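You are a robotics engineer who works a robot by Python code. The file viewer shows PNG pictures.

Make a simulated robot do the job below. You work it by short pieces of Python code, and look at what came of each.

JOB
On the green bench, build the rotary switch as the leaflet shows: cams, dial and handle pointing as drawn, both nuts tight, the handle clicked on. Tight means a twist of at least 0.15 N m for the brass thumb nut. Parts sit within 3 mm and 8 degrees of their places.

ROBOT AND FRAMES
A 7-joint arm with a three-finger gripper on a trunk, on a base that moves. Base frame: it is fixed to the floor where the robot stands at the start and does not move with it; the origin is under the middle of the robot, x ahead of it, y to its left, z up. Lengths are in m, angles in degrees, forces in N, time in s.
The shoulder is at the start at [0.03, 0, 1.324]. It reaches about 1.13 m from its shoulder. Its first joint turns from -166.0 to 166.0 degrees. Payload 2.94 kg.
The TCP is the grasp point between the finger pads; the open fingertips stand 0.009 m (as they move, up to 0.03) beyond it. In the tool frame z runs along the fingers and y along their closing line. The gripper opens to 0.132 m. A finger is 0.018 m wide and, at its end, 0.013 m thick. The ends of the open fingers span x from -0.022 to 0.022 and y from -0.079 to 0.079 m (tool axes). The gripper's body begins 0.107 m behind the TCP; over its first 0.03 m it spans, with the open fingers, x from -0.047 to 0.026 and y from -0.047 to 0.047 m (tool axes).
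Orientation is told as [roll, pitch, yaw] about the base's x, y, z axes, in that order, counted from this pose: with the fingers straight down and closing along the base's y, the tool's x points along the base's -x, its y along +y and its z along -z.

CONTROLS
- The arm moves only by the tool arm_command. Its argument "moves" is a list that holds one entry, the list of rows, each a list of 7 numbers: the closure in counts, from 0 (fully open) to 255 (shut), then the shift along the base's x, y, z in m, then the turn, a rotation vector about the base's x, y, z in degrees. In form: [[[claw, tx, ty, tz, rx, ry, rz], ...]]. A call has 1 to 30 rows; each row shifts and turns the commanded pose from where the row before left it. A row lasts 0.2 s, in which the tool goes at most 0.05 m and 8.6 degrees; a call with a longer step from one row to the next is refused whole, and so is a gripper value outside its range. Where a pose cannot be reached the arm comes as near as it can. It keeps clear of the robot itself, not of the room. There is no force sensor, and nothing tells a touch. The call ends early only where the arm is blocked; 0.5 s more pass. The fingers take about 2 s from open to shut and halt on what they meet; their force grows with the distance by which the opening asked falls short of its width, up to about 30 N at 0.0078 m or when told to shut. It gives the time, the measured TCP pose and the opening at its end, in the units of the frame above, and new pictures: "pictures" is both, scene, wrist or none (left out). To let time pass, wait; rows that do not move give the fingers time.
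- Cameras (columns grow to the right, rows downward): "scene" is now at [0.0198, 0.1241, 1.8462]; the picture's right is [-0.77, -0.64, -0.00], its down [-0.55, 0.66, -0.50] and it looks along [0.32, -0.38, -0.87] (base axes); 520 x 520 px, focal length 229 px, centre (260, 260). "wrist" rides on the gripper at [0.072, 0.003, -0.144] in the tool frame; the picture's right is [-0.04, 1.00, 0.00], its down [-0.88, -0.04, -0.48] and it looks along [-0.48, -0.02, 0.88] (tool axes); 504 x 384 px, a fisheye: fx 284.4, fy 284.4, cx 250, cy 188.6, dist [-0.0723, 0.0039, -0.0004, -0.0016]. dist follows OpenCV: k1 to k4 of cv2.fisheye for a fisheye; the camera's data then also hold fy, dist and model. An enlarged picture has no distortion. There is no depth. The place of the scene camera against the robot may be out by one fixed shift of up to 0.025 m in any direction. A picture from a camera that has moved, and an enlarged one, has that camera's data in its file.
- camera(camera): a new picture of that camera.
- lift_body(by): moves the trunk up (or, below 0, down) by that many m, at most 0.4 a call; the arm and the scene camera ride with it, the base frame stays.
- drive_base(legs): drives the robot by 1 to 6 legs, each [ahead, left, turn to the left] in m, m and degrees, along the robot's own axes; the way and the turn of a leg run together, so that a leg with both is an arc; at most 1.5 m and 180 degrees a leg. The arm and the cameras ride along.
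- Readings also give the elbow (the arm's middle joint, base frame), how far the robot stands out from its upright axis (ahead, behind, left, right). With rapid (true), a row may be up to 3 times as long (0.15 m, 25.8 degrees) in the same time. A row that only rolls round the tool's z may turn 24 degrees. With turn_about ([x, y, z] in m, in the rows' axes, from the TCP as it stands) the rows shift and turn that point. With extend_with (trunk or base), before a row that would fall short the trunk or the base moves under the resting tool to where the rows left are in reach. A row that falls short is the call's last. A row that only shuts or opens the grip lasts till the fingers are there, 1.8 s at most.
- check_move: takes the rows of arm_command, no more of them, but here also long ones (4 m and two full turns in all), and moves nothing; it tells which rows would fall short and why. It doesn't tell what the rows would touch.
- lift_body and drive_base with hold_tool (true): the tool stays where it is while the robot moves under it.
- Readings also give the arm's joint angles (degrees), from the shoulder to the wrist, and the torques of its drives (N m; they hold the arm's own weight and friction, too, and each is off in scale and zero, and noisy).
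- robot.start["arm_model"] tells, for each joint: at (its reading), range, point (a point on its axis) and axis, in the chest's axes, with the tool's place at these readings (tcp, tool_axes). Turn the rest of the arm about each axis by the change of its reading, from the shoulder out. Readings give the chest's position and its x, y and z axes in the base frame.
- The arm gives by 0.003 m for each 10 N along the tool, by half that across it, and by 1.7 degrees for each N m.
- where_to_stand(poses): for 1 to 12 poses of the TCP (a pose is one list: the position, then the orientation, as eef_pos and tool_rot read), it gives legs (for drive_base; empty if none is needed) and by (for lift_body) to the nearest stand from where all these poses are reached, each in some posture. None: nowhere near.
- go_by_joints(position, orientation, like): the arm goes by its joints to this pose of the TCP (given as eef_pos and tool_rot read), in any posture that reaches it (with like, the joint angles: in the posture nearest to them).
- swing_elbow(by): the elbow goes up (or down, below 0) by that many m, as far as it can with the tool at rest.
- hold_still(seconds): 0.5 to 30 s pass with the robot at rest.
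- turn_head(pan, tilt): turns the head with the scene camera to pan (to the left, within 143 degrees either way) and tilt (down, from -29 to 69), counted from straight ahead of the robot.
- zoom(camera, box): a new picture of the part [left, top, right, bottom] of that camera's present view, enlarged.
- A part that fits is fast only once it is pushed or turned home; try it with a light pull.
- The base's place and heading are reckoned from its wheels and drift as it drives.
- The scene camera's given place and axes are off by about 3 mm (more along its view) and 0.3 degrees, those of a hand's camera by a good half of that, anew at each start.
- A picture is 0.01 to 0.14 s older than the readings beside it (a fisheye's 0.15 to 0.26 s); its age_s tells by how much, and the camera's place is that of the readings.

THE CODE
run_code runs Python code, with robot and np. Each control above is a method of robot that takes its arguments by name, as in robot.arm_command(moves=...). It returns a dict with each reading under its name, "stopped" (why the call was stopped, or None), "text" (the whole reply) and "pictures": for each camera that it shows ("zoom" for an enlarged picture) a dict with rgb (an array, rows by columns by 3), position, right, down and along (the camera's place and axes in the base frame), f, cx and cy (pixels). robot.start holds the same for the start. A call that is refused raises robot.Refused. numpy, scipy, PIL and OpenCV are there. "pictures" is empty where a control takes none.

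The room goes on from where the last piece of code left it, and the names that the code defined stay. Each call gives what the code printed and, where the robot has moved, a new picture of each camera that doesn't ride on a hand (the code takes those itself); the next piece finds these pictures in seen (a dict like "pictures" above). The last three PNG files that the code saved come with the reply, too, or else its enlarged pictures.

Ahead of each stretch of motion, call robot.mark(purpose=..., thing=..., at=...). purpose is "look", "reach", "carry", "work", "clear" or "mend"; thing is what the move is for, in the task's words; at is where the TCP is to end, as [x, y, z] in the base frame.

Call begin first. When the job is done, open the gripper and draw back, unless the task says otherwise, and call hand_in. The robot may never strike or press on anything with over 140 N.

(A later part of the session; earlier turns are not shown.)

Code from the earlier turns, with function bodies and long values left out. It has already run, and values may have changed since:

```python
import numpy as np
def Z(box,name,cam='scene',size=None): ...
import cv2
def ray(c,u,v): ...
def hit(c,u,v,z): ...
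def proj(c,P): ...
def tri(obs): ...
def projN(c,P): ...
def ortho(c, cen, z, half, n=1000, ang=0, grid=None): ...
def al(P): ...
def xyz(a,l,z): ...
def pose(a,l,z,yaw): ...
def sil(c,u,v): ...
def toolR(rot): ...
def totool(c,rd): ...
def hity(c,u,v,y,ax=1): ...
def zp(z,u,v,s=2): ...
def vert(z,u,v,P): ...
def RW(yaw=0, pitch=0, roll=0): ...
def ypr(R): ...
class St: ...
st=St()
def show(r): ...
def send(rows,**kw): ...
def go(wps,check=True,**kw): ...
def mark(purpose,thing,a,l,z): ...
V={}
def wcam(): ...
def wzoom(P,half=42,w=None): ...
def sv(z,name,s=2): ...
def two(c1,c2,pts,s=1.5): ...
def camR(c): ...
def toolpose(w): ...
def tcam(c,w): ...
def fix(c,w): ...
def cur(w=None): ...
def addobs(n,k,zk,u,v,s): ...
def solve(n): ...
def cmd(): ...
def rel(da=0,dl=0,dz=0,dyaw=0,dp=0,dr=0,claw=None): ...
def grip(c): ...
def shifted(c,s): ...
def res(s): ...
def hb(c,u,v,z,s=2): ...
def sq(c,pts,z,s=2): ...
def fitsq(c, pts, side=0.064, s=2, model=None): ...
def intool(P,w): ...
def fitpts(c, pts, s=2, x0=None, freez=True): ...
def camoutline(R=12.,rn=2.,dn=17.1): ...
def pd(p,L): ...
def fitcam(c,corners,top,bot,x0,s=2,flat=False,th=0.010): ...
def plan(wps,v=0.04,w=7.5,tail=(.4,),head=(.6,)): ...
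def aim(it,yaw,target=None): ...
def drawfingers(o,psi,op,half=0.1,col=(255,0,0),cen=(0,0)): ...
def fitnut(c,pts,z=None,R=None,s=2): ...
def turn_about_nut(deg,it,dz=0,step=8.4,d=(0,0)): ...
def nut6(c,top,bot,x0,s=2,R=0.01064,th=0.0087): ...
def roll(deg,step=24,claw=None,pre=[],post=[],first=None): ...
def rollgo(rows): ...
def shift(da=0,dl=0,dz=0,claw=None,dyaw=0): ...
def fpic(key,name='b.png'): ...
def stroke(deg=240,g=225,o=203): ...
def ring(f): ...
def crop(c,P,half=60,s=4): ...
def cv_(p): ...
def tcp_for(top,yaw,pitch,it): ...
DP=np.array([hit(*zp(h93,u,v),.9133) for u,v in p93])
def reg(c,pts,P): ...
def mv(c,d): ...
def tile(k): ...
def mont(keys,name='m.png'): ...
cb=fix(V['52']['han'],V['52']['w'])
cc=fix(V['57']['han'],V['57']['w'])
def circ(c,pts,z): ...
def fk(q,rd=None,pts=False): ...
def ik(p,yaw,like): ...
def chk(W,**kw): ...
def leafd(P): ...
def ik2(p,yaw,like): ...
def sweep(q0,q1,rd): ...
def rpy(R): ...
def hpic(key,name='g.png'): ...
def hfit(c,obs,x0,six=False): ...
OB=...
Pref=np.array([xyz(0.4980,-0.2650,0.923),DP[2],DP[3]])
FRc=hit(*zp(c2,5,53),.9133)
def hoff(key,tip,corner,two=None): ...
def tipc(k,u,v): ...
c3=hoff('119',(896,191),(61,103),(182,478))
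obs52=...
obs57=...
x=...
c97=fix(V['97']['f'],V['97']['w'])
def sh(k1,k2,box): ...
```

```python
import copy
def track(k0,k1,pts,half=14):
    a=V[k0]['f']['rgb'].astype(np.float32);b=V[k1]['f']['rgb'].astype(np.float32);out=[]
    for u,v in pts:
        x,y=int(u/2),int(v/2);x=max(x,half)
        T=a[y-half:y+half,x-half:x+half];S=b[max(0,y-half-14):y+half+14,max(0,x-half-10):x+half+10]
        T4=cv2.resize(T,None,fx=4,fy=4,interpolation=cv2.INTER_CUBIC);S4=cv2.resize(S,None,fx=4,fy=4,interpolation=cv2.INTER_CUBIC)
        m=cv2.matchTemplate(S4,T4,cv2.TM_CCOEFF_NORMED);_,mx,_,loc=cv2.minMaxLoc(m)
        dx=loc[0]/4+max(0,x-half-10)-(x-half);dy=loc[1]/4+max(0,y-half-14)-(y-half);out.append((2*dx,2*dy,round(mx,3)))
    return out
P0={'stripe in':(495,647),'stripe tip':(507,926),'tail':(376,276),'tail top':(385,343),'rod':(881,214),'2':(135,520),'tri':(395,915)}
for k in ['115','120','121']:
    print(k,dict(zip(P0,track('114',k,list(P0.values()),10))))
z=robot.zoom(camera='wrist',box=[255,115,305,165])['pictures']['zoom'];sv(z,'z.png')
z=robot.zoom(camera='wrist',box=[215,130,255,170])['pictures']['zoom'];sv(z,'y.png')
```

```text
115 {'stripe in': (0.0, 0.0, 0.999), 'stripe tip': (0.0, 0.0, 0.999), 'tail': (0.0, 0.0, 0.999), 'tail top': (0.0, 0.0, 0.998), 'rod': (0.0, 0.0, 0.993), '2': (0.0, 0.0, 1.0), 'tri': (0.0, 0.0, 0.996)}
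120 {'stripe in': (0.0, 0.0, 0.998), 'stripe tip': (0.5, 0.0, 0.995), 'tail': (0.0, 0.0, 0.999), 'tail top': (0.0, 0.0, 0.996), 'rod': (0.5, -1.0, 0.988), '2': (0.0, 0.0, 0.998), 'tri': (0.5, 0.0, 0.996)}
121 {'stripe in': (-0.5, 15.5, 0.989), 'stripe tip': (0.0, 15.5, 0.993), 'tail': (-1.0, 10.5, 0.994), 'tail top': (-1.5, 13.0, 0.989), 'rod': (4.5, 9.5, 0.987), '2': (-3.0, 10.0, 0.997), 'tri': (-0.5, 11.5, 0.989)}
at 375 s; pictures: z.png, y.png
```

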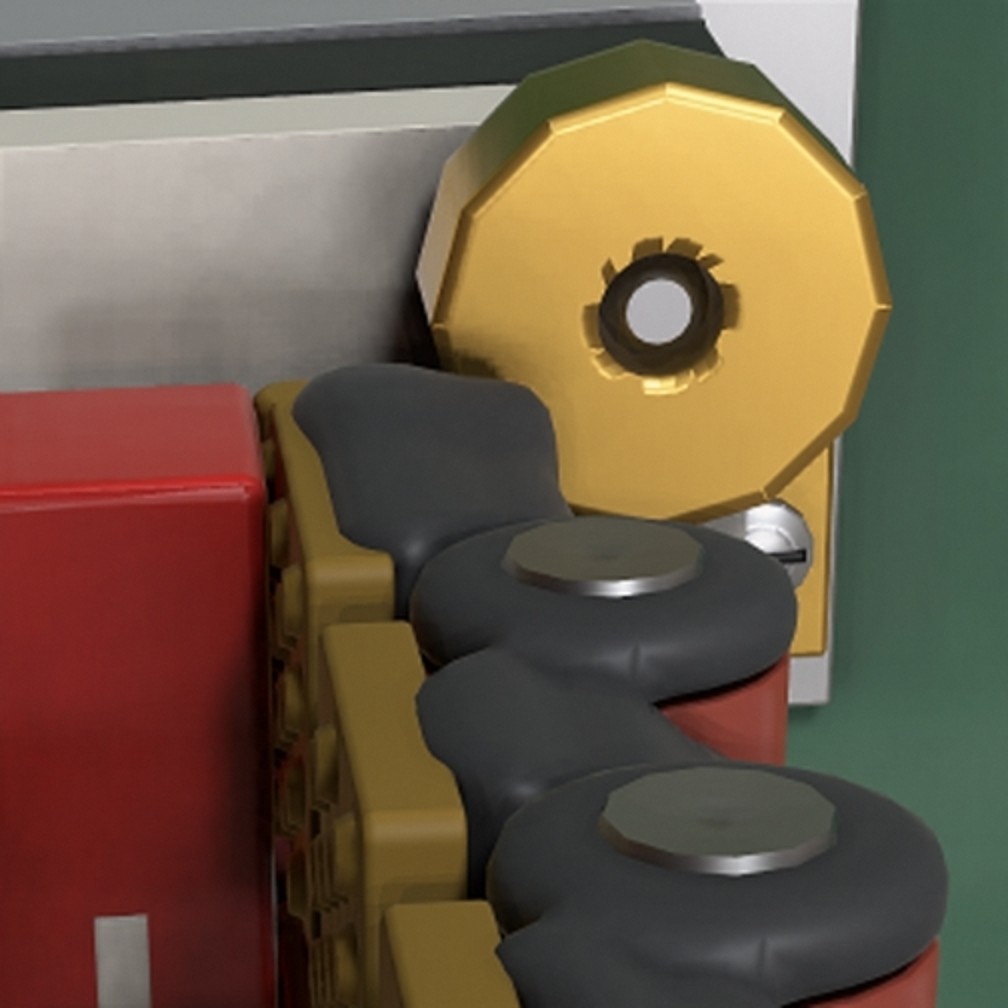

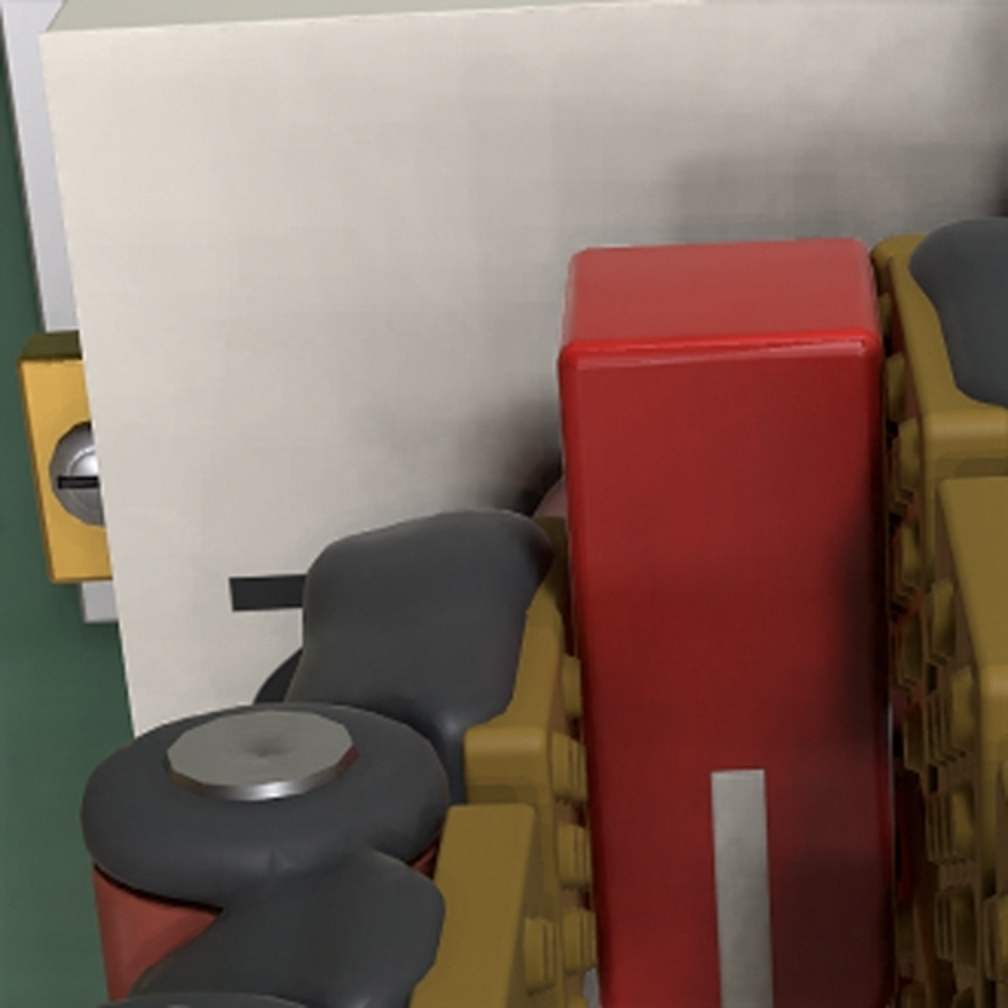

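```python
for k in ['113','114','115','116','117','118','119','120','121']:
    print(k,V[k]['w'].get('age_s'),V[k]['f'].get('age_s'),V[k]['rd']['clock'],V[k]['rd']['eef_pos'][2],V[k]['rd']['joint torques'])
def sep(k):
    im=V[k]['f']['rgb'];g=im.astype(float);m=(g.min(2)>130)&((g.max(2)-g.min(2))<25)
    t=tipc(k,440,100)[0]
    d=(g.max(2)<75)[220:275,50:110];ys,xs=np.nonzero(d)
    return t
sv(V['118']['f'],'a.png')
for k in ['114','116','117','118','119']: print(k,sep(k))
```

```text
113 0.189 0.189 366.8 0.9572 [1.08, -33.0, -9.83, -2.54, 0.18, -0.4, 0.18]
114 0.184 0.184 368.2 0.9505 [-0.23, -25.92, -7.1, -1.42, 0.13, 0.02, 0.03]
115 0.199 0.199 368.9 0.9505 [-0.9, -20.45, -6.32, -1.23, 0.3, 0.03, 0.02]
116 0.179 0.179 369.8 0.9543 [1.42, -32.34, -9.38, -1.58, 0.28, -0.09, 0.06]
117 0.187 0.187 370.3 0.9539 [0.96, -32.22, -8.88, -1.18, 0.39, -0.03, 0.16]
118 0.175 0.175 371.0 0.9632 [2.91, -32.31, -8.02, -1.08, 0.22, -0.15, -0.07]
119 0.171 0.171 371.9 0.9624 [0.77, -31.41, -9.68, -0.99, 0.35, -0.41, 0.21]
120 0.198 0.198 373.8 0.9501 [0.73, -25.77, -7.32, -0.78, 0.26, -0.05, 0.03]
121 0.194 0.194 375.1 0.9486 [0.17, -15.74, -3.15, -1.38, 0.23, -0.19, -0.01]
114 [880.2 213.9]
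116 [876.  212.7]
117 [860.7 209.4]
118 [843.8 210.6]
119 [895.8 191.2]
at 375 s; pictures: a.png
```

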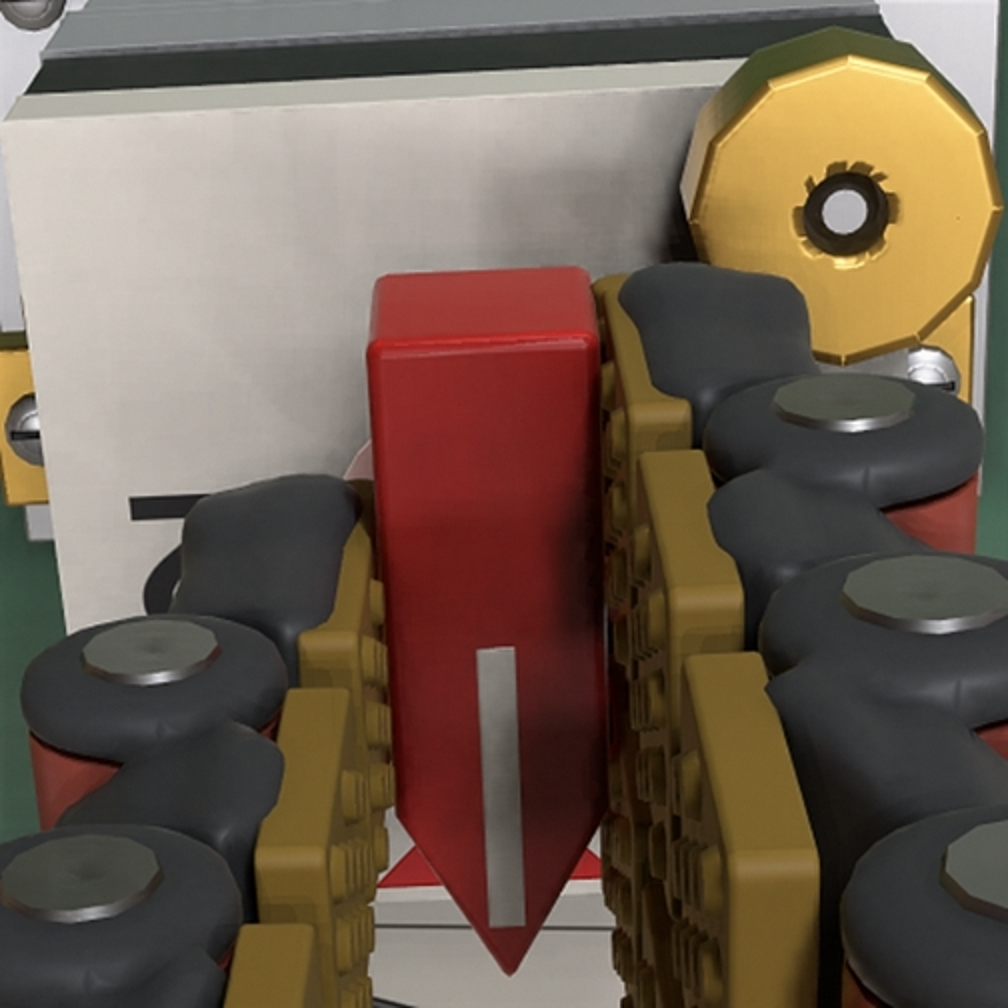

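```python
send([shift(0,0,0.004),shift(0,0,0.0035),shift(0,0,0.0018),shift(0,0,0.001),shift(0,0,0.0007),shift(0,0,0),shift(0,0,0),shift(0,0,0)])
hpic('122')
P1={'stripe in':(495,662),'stripe tip':(507,941),'tail':(376,286),'rod':(884,224),'2':(132,530),'tri':(395,926)}
print(dict(zip(P1,track('121','122',list(P1.values()),10))))
```

```text
t 376.8 meas [ 521.5 -289.2  948.6] [-0.9  0.2 -0.1] cmd [ 521.1 -287.5  950. ] [-0.9 -0.   0. ] open 0.0141 stopped None
  q [-29.7, 26.9, 32.7, 120.6, 24.8, -0.7, 5.7] tq [-0.56, -30.69, -8.7, -0.07, 0.33, 0.5, 0.11] chest z 1.3551
[ 521.80453003 -289.32886878  948.40690109] [-0.9864756   0.20301536 -0.10207205]
{'stripe in': (0.0, 0.0, 0.997), 'stripe tip': (0.0, 0.0, 0.997), 'tail': (0.0, 0.0, 0.998), 'rod': (0.0, 0.0, 0.993), '2': (0.5, 0.0, 1.0), 'tri': (1.0, 0.0, 0.994)}
at 377 s; pictures: scene, g.png
```

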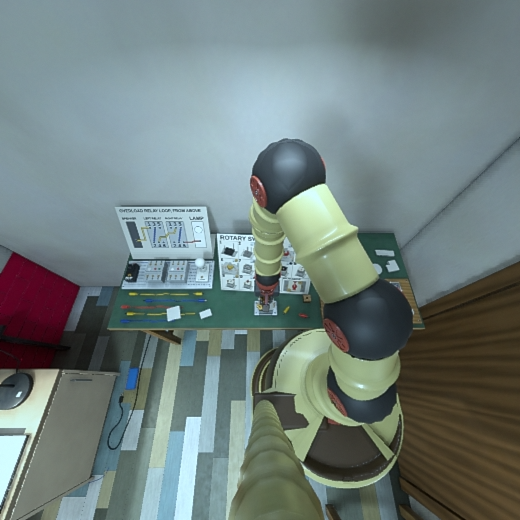

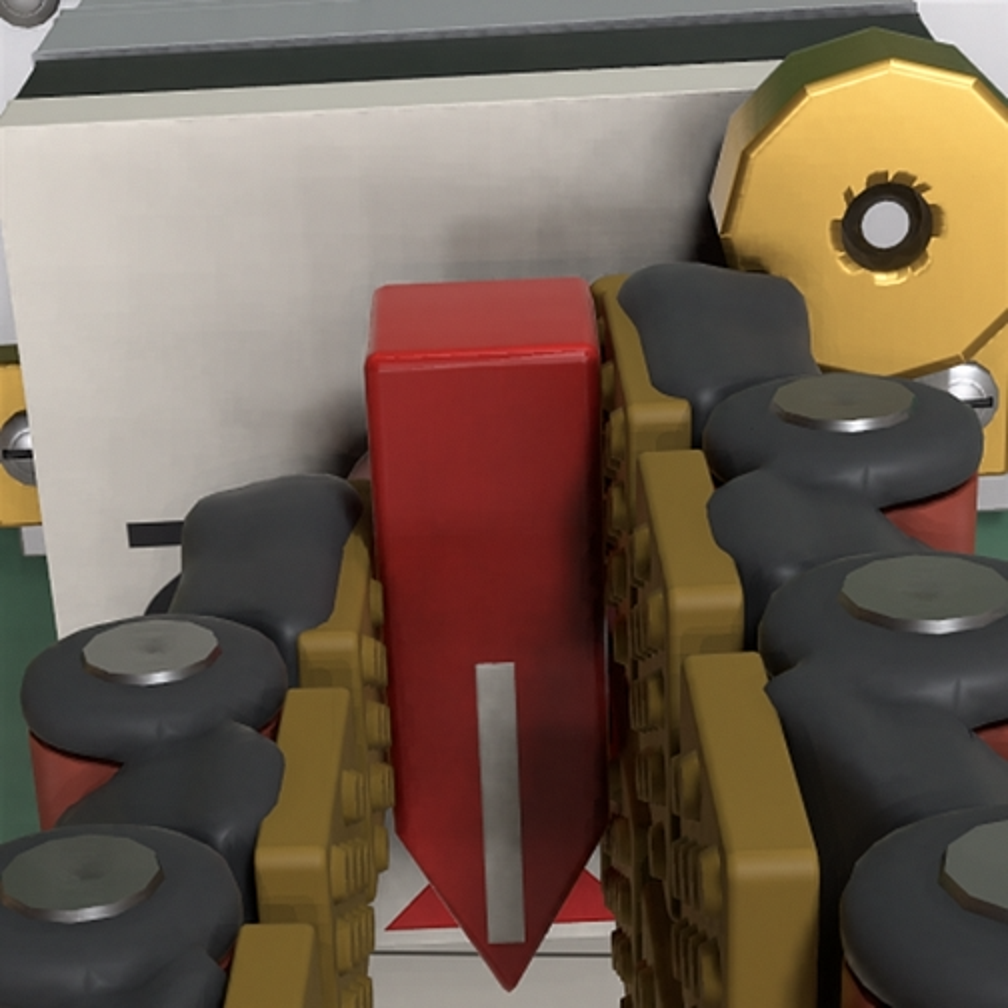

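```python
send([shift(0,0,0.0005),shift(0,0,0.0005),shift(0,0,0),shift(0,0,0)])
T=[st.rd['joint torques']]
for i in range(3):
    r=robot.hold_still(seconds=0.5);T.append(r['joint torques']);print(al(np.array(r['eef_pos']))*1000,r['joint torques'],r['chest position'])
st.rd=r;print(np.mean(T,0).round(2))
hpic('123')
print(dict(zip(P1,track('121','123',list(P1.values()),10))))
```

```text
t 377.7 meas [ 521.5 -289.2  948.6] [-0.9  0.2 -0.2] cmd [ 521.1 -287.5  951. ] [-0.9 -0.   0. ] open 0.0141 stopped None
  q [-29.7, 26.7, 32.9, 120.6, 24.8, -0.7, 5.7] tq [-1.11, -33.08, -9.84, -0.53, 0.3, 0.54, 0.14] chest z 1.3554
[ 521.47748076 -289.15019809  948.6       ] [-0.51, -33.53, -9.55, -0.67, 0.14, 0.59, 0.07] [-0.0132, -0.4986, 1.3554]
[ 521.47748076 -289.15019809  948.6       ] [-1.27, -33.72, -9.81, -0.3, 0.26, 0.48, 0.11] [-0.0132, -0.4986, 1.3554]
[ 521.47748076 -289.15019809  948.6       ] [-0.55, -34.34, -10.87, -0.1, 0.13, 0.64, 0.23] [-0.0132, -0.4986, 1.3554]
[ -0.86 -33.67 -10.02  -0.4    0.21   0.56   0.14]
[ 522.32697708 -290.85330386  948.56773001] [-0.89162177  0.24642853 -0.17572291]
{'stripe in': (0.0, 0.0, 0.997), 'stripe tip': (0.0, 0.0, 0.997), 'tail': (0.5, 0.0, 0.997), 'rod': (0.0, 0.0, 0.992), '2': (0.5, 0.0, 0.999), 'tri': (1.0, 0.0, 0.995)}
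at 379 s; pictures: scene, g.png
```

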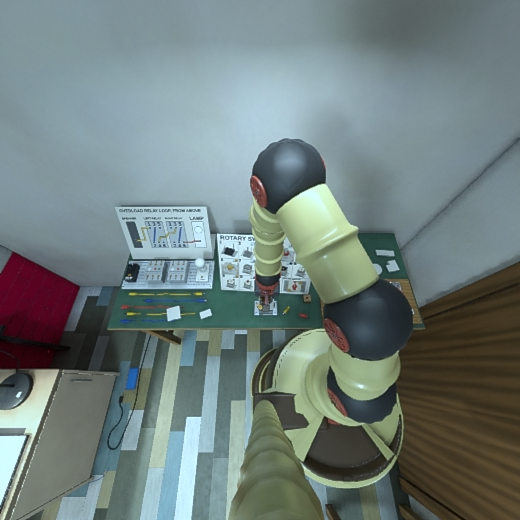

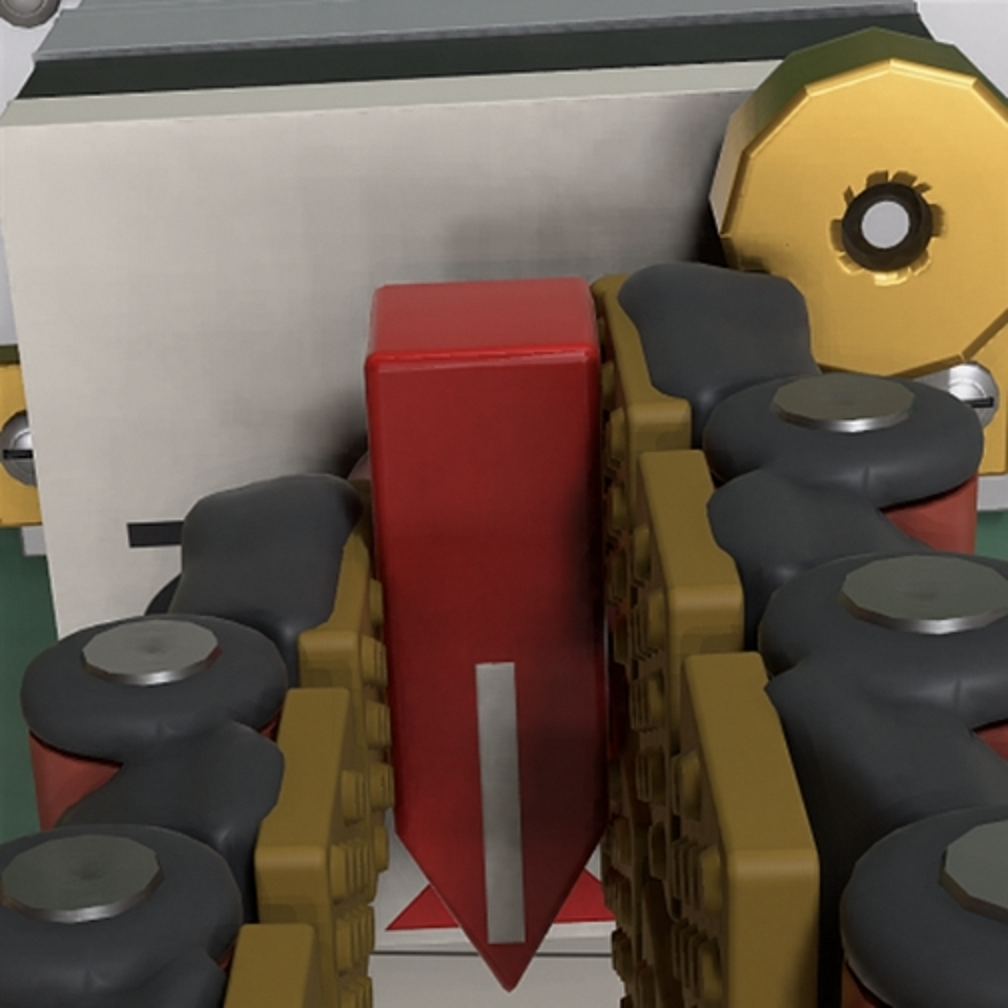

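```python
def force(rd,tq,t0=np.array([1.3,-32.3,-9.3,-1.4,0.28,-0.3,0.1])):
    q=np.array(rd['joint angles']);J=[]
    for i in range(7):
        e=np.zeros(7);e[i]=0.01
        P1_,R1=fk(q+e,rd);P0_,R0=fk(q,rd);J.append(((P1_+R1@[0,0,0.025])-(P0_+R0@[0,0,0.025]))/np.radians(0.01))
    J=np.array(J);wt=1/np.array([0.7,1.2,1.0,1.0,0.12,0.25,0.07])
    Fv=np.linalg.lstsq(J*wt[:,None],(np.array(tq)-t0)*wt,rcond=None)[0];return al(Fv).round(1)
print('now',force(st.rd,np.mean(T,0)),'press',force(V['121']['rd'],V['121']['rd']['joint torques']),force(V['115']['rd'],V['115']['rd']['joint torques']))
send([shift(0.0002,-0.0008,0),shift(0.0002,-0.0007,0),shift(0,0,0),shift(0,0,0)])
T=[st.rd['joint torques']]
for i in range(3):
    r=robot.hold_still(seconds=0.5);T.append(r['joint torques'])
st.rd=r;print(al(np.array(r['eef_pos']))*1000,np.mean(T,0).round(2),force(r,np.mean(T,0)))
hpic('124')
print(dict(zip(P1,track('121','124',list(P1.values()),10))))
```

```text
now [-3.6  4.4  5. ] press [ -0.    5.2 -41.4] [ -1.4   7.1 -28.5]
t 380.1 meas [ 521.5 -289.2  948.6] [-0.9  0.1 -0.1] cmd [ 521.5 -289.   951. ] [-0.9 -0.   0. ] open 0.0141 stopped None
  q [-29.5, 26.5, 33.3, 120.3, 24.7, -0.5, 5.6] tq [1.28, -34.69, -10.02, -1.52, 0.13, 0.07, 0.04] chest z 1.3552
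[ 521.47748076 -289.15019809  948.6       ] [ 9.500e-01 -3.474e+01 -1.073e+01 -1.480e+00  2.000e-01  2.000e-02
  1.100e-01] [-1.1  0.8  7.4]
[ 522.37637414 -290.86811505  948.55664835] [-0.88636833  0.16123468 -0.14399762]
{'stripe in': (0.0, 0.0, 0.996), 'stripe tip': (0.5, 0.0, 0.996), 'tail': (0.5, 0.0, 0.996), 'rod': (0.5, -0.5, 0.99), '2': (1.0, 0.0, 0.999), 'tri': (1.0, 0.5, 0.994)}
at 382 s; pictures: scene, g.png
```

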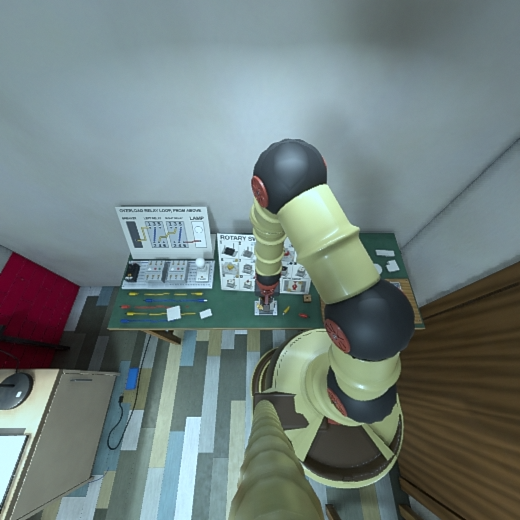

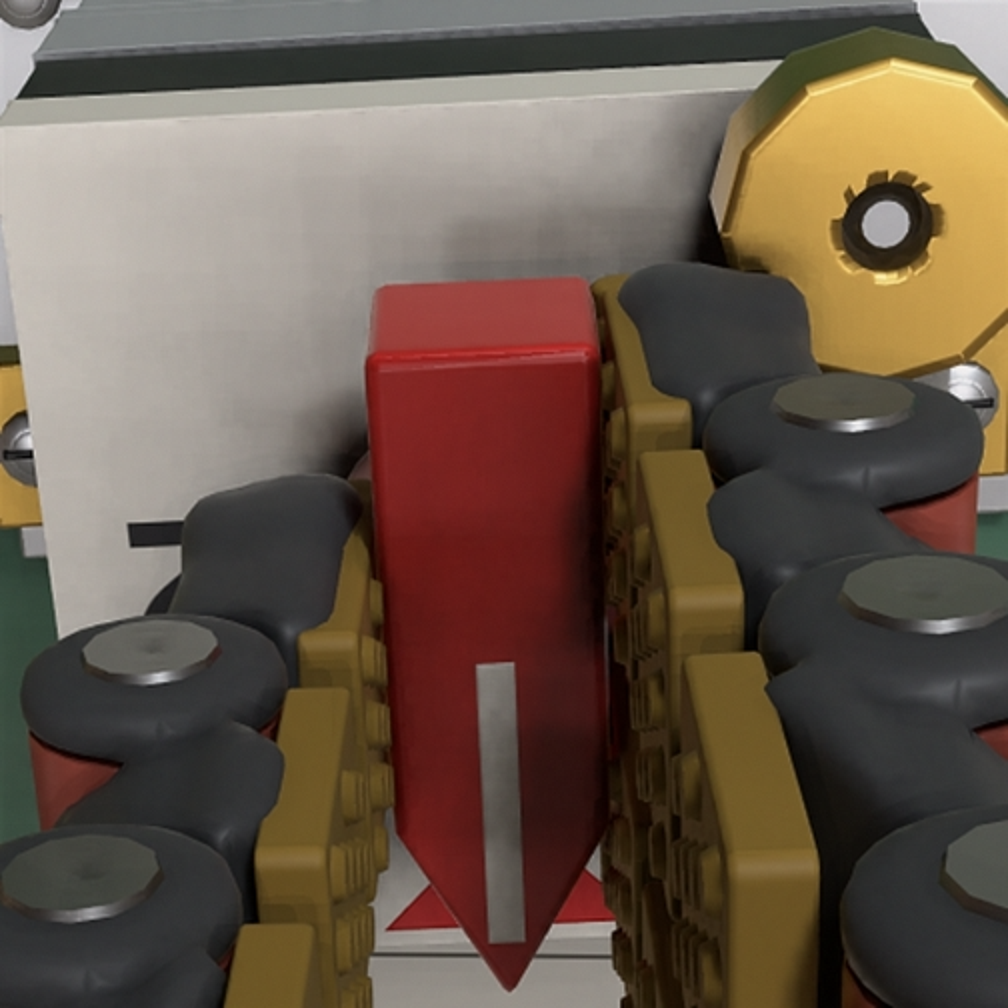

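```python
W=[(0.5215,-0.289,0.985,-0.9,0,0,195),(0.52,-0.33,1.04,0,0,0,120),(0.52,-0.42,1.07,0,0,0,40)]
rows,F=plan(W,tail=(.5,.2));t=robot.check_move(moves=[rows])['text'];print(t)
if t.startswith('every'):
    mark('clear','red handle',0.52,-0.42,1.07)
    grip(200)
    go(W,tail=(.5,.2))
    w=wcam();g=wzoom((0.523,-0.289,0.90),45,w);V['125']=dict(w=w,rd=st.rd,g=g);sv(g,'g.png')
    z=robot.zoom(camera='scene',box=[243,283,287,327])['pictures']['zoom'];V['125']['s']=z;sv(z,'s.png')
    z=robot.zoom(camera='scene',box=[100,190,440,350])['pictures']['zoom'];sv(z,'t.png')
```

```text
every row is in reach
t 382.6 meas [ 520.5 -288.7  951.1] [-0.9  0.1 -0.2] cmd [ 521.5 -289.   951. ] [-0.9 -0.   0. ] open 0.028 stopped None
  q [-29.5, 27.4, 31.4, 121.4, 24.6, -0.5, 5.6] tq [1.75, -33.07, -9.5, -1.33, 0.2, -0.17, 0.08] chest z 1.3562
t 385.3 meas [ 521.2 -419.4 1068.7] [ 0.1 -0.1 -0.1] cmd [ 520. -420. 1070.] [ 0. -0.  0.] open 0.1115 stopped None
  q [-8.1, 23.9, 1.7, 147.9, 0.4, 6.4, 7.6] tq [1.32, -25.93, -7.55, -3.63, 0.11, -0.32, 0.11] chest z 1.3563
at 385 s; pictures: scene, g.png, s.png, t.png
```

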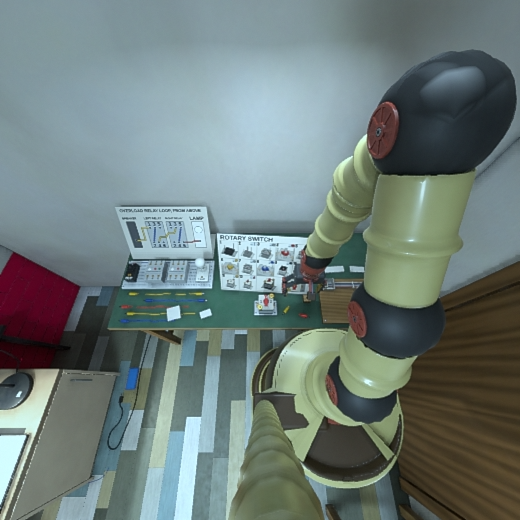

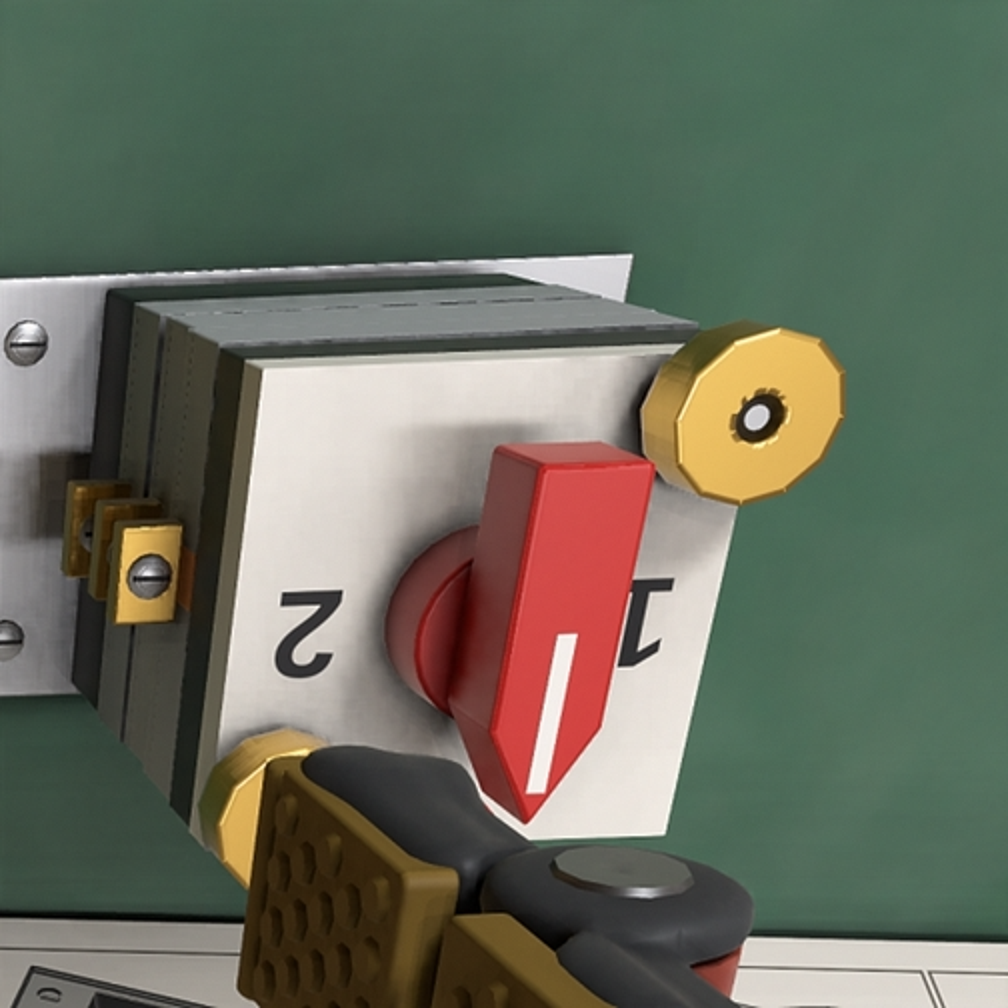

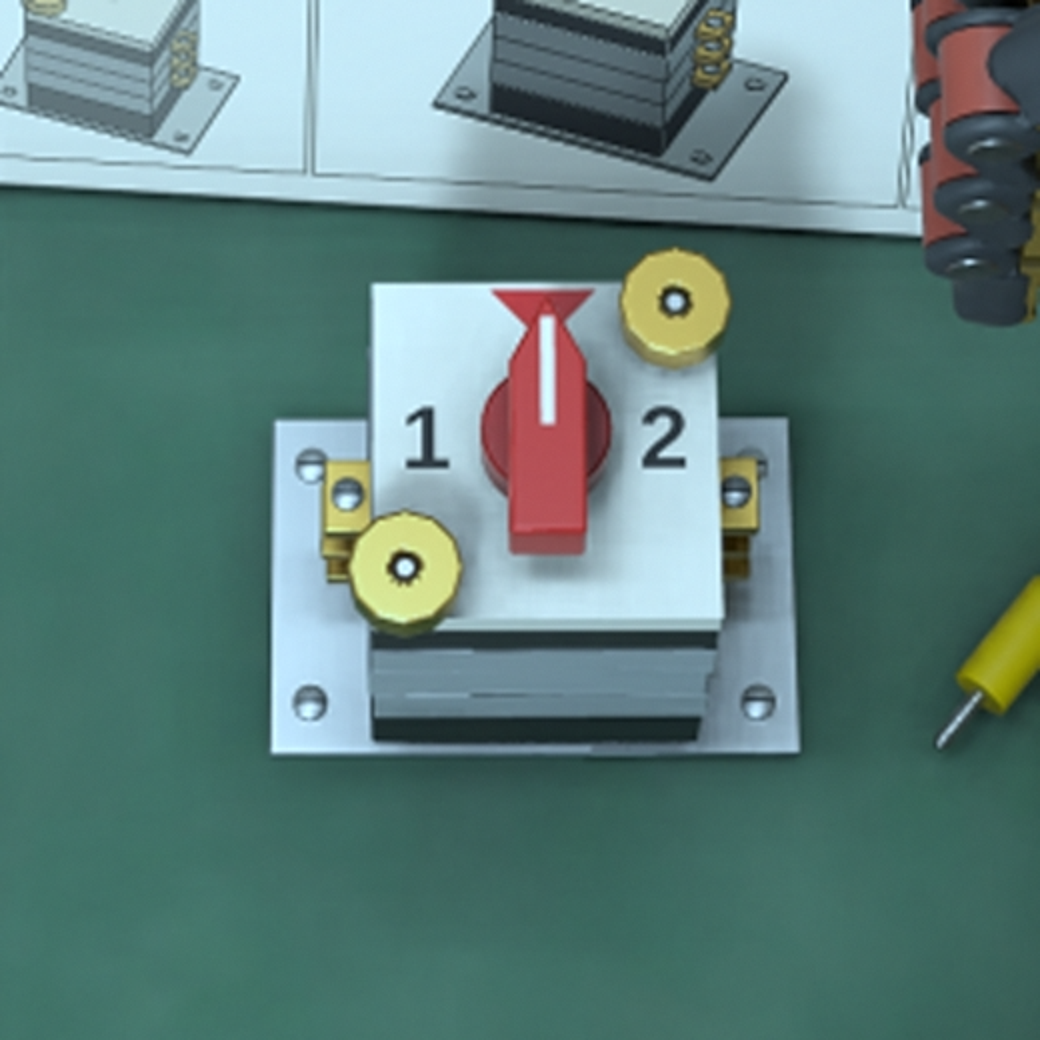

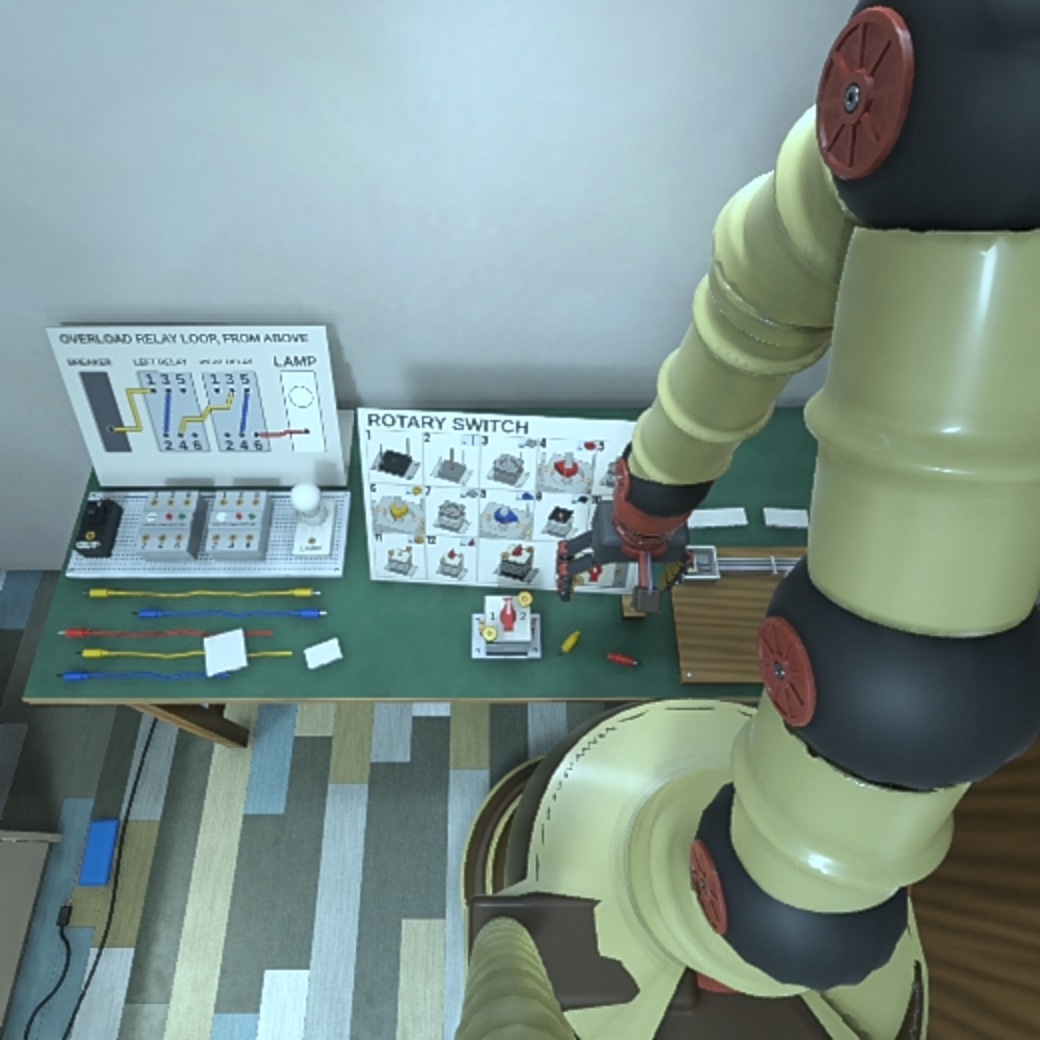

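```python
c=fix(V['125']['g'],V['125']['w'])
d=reg(c,[(758,417),(260,368),(280,591),(343,589)],np.array([Pref[0],FRc,DP[3],DP[2]]));c=mv(c,d)
o={'s_in_front':(577,633),'s_in_back':(558,634),'s_tip_front':(545,793),'s_tip_back':(526,794),'tail_front':(656,462),'tail_back':(541,463),'sh_front':(602,729),'sh_back':(490,732),'tip':(527,826),'tb_back':(494,447),'tb_front':(602,442)}
x,R=hfit(c,o,[523,-290,940,0]);print('rods midpoint 522.95 -290.3')
print('hub foot on dial plane',circ(c,[(475,527),(435,543),(402,575),(386,620),(393,665),(420,698),(450,716)],0.9133))
nf=fitnut(c,[(779,327),(822,336),(846,373),(843,420),(822,463),(785,494),(741,505),(700,494),(678,462),(678,415),(700,372),(736,341)],z=0.9238)
```

```text
cam shift [-1.88  0.76 -5.46] res 0.43
top [ 524.8  -288.89  935.2 ] dir -1.04 lean [0. 0.] bottom [ 524.8  -288.89  907.2 ] rms 1.12
rods midpoint 522.95 -290.3
hub foot on dial plane (array([ 523.89, -289.78,   12.56]), np.float64(0.47))
nut [ 498.24 -264.84] z 923.8 R 10.23 vertex ang 28.2 res 0.27
at 385 s; pictures: none, as the robot has not moved
```

Request:
hand_in()

```text
Handed in.
```

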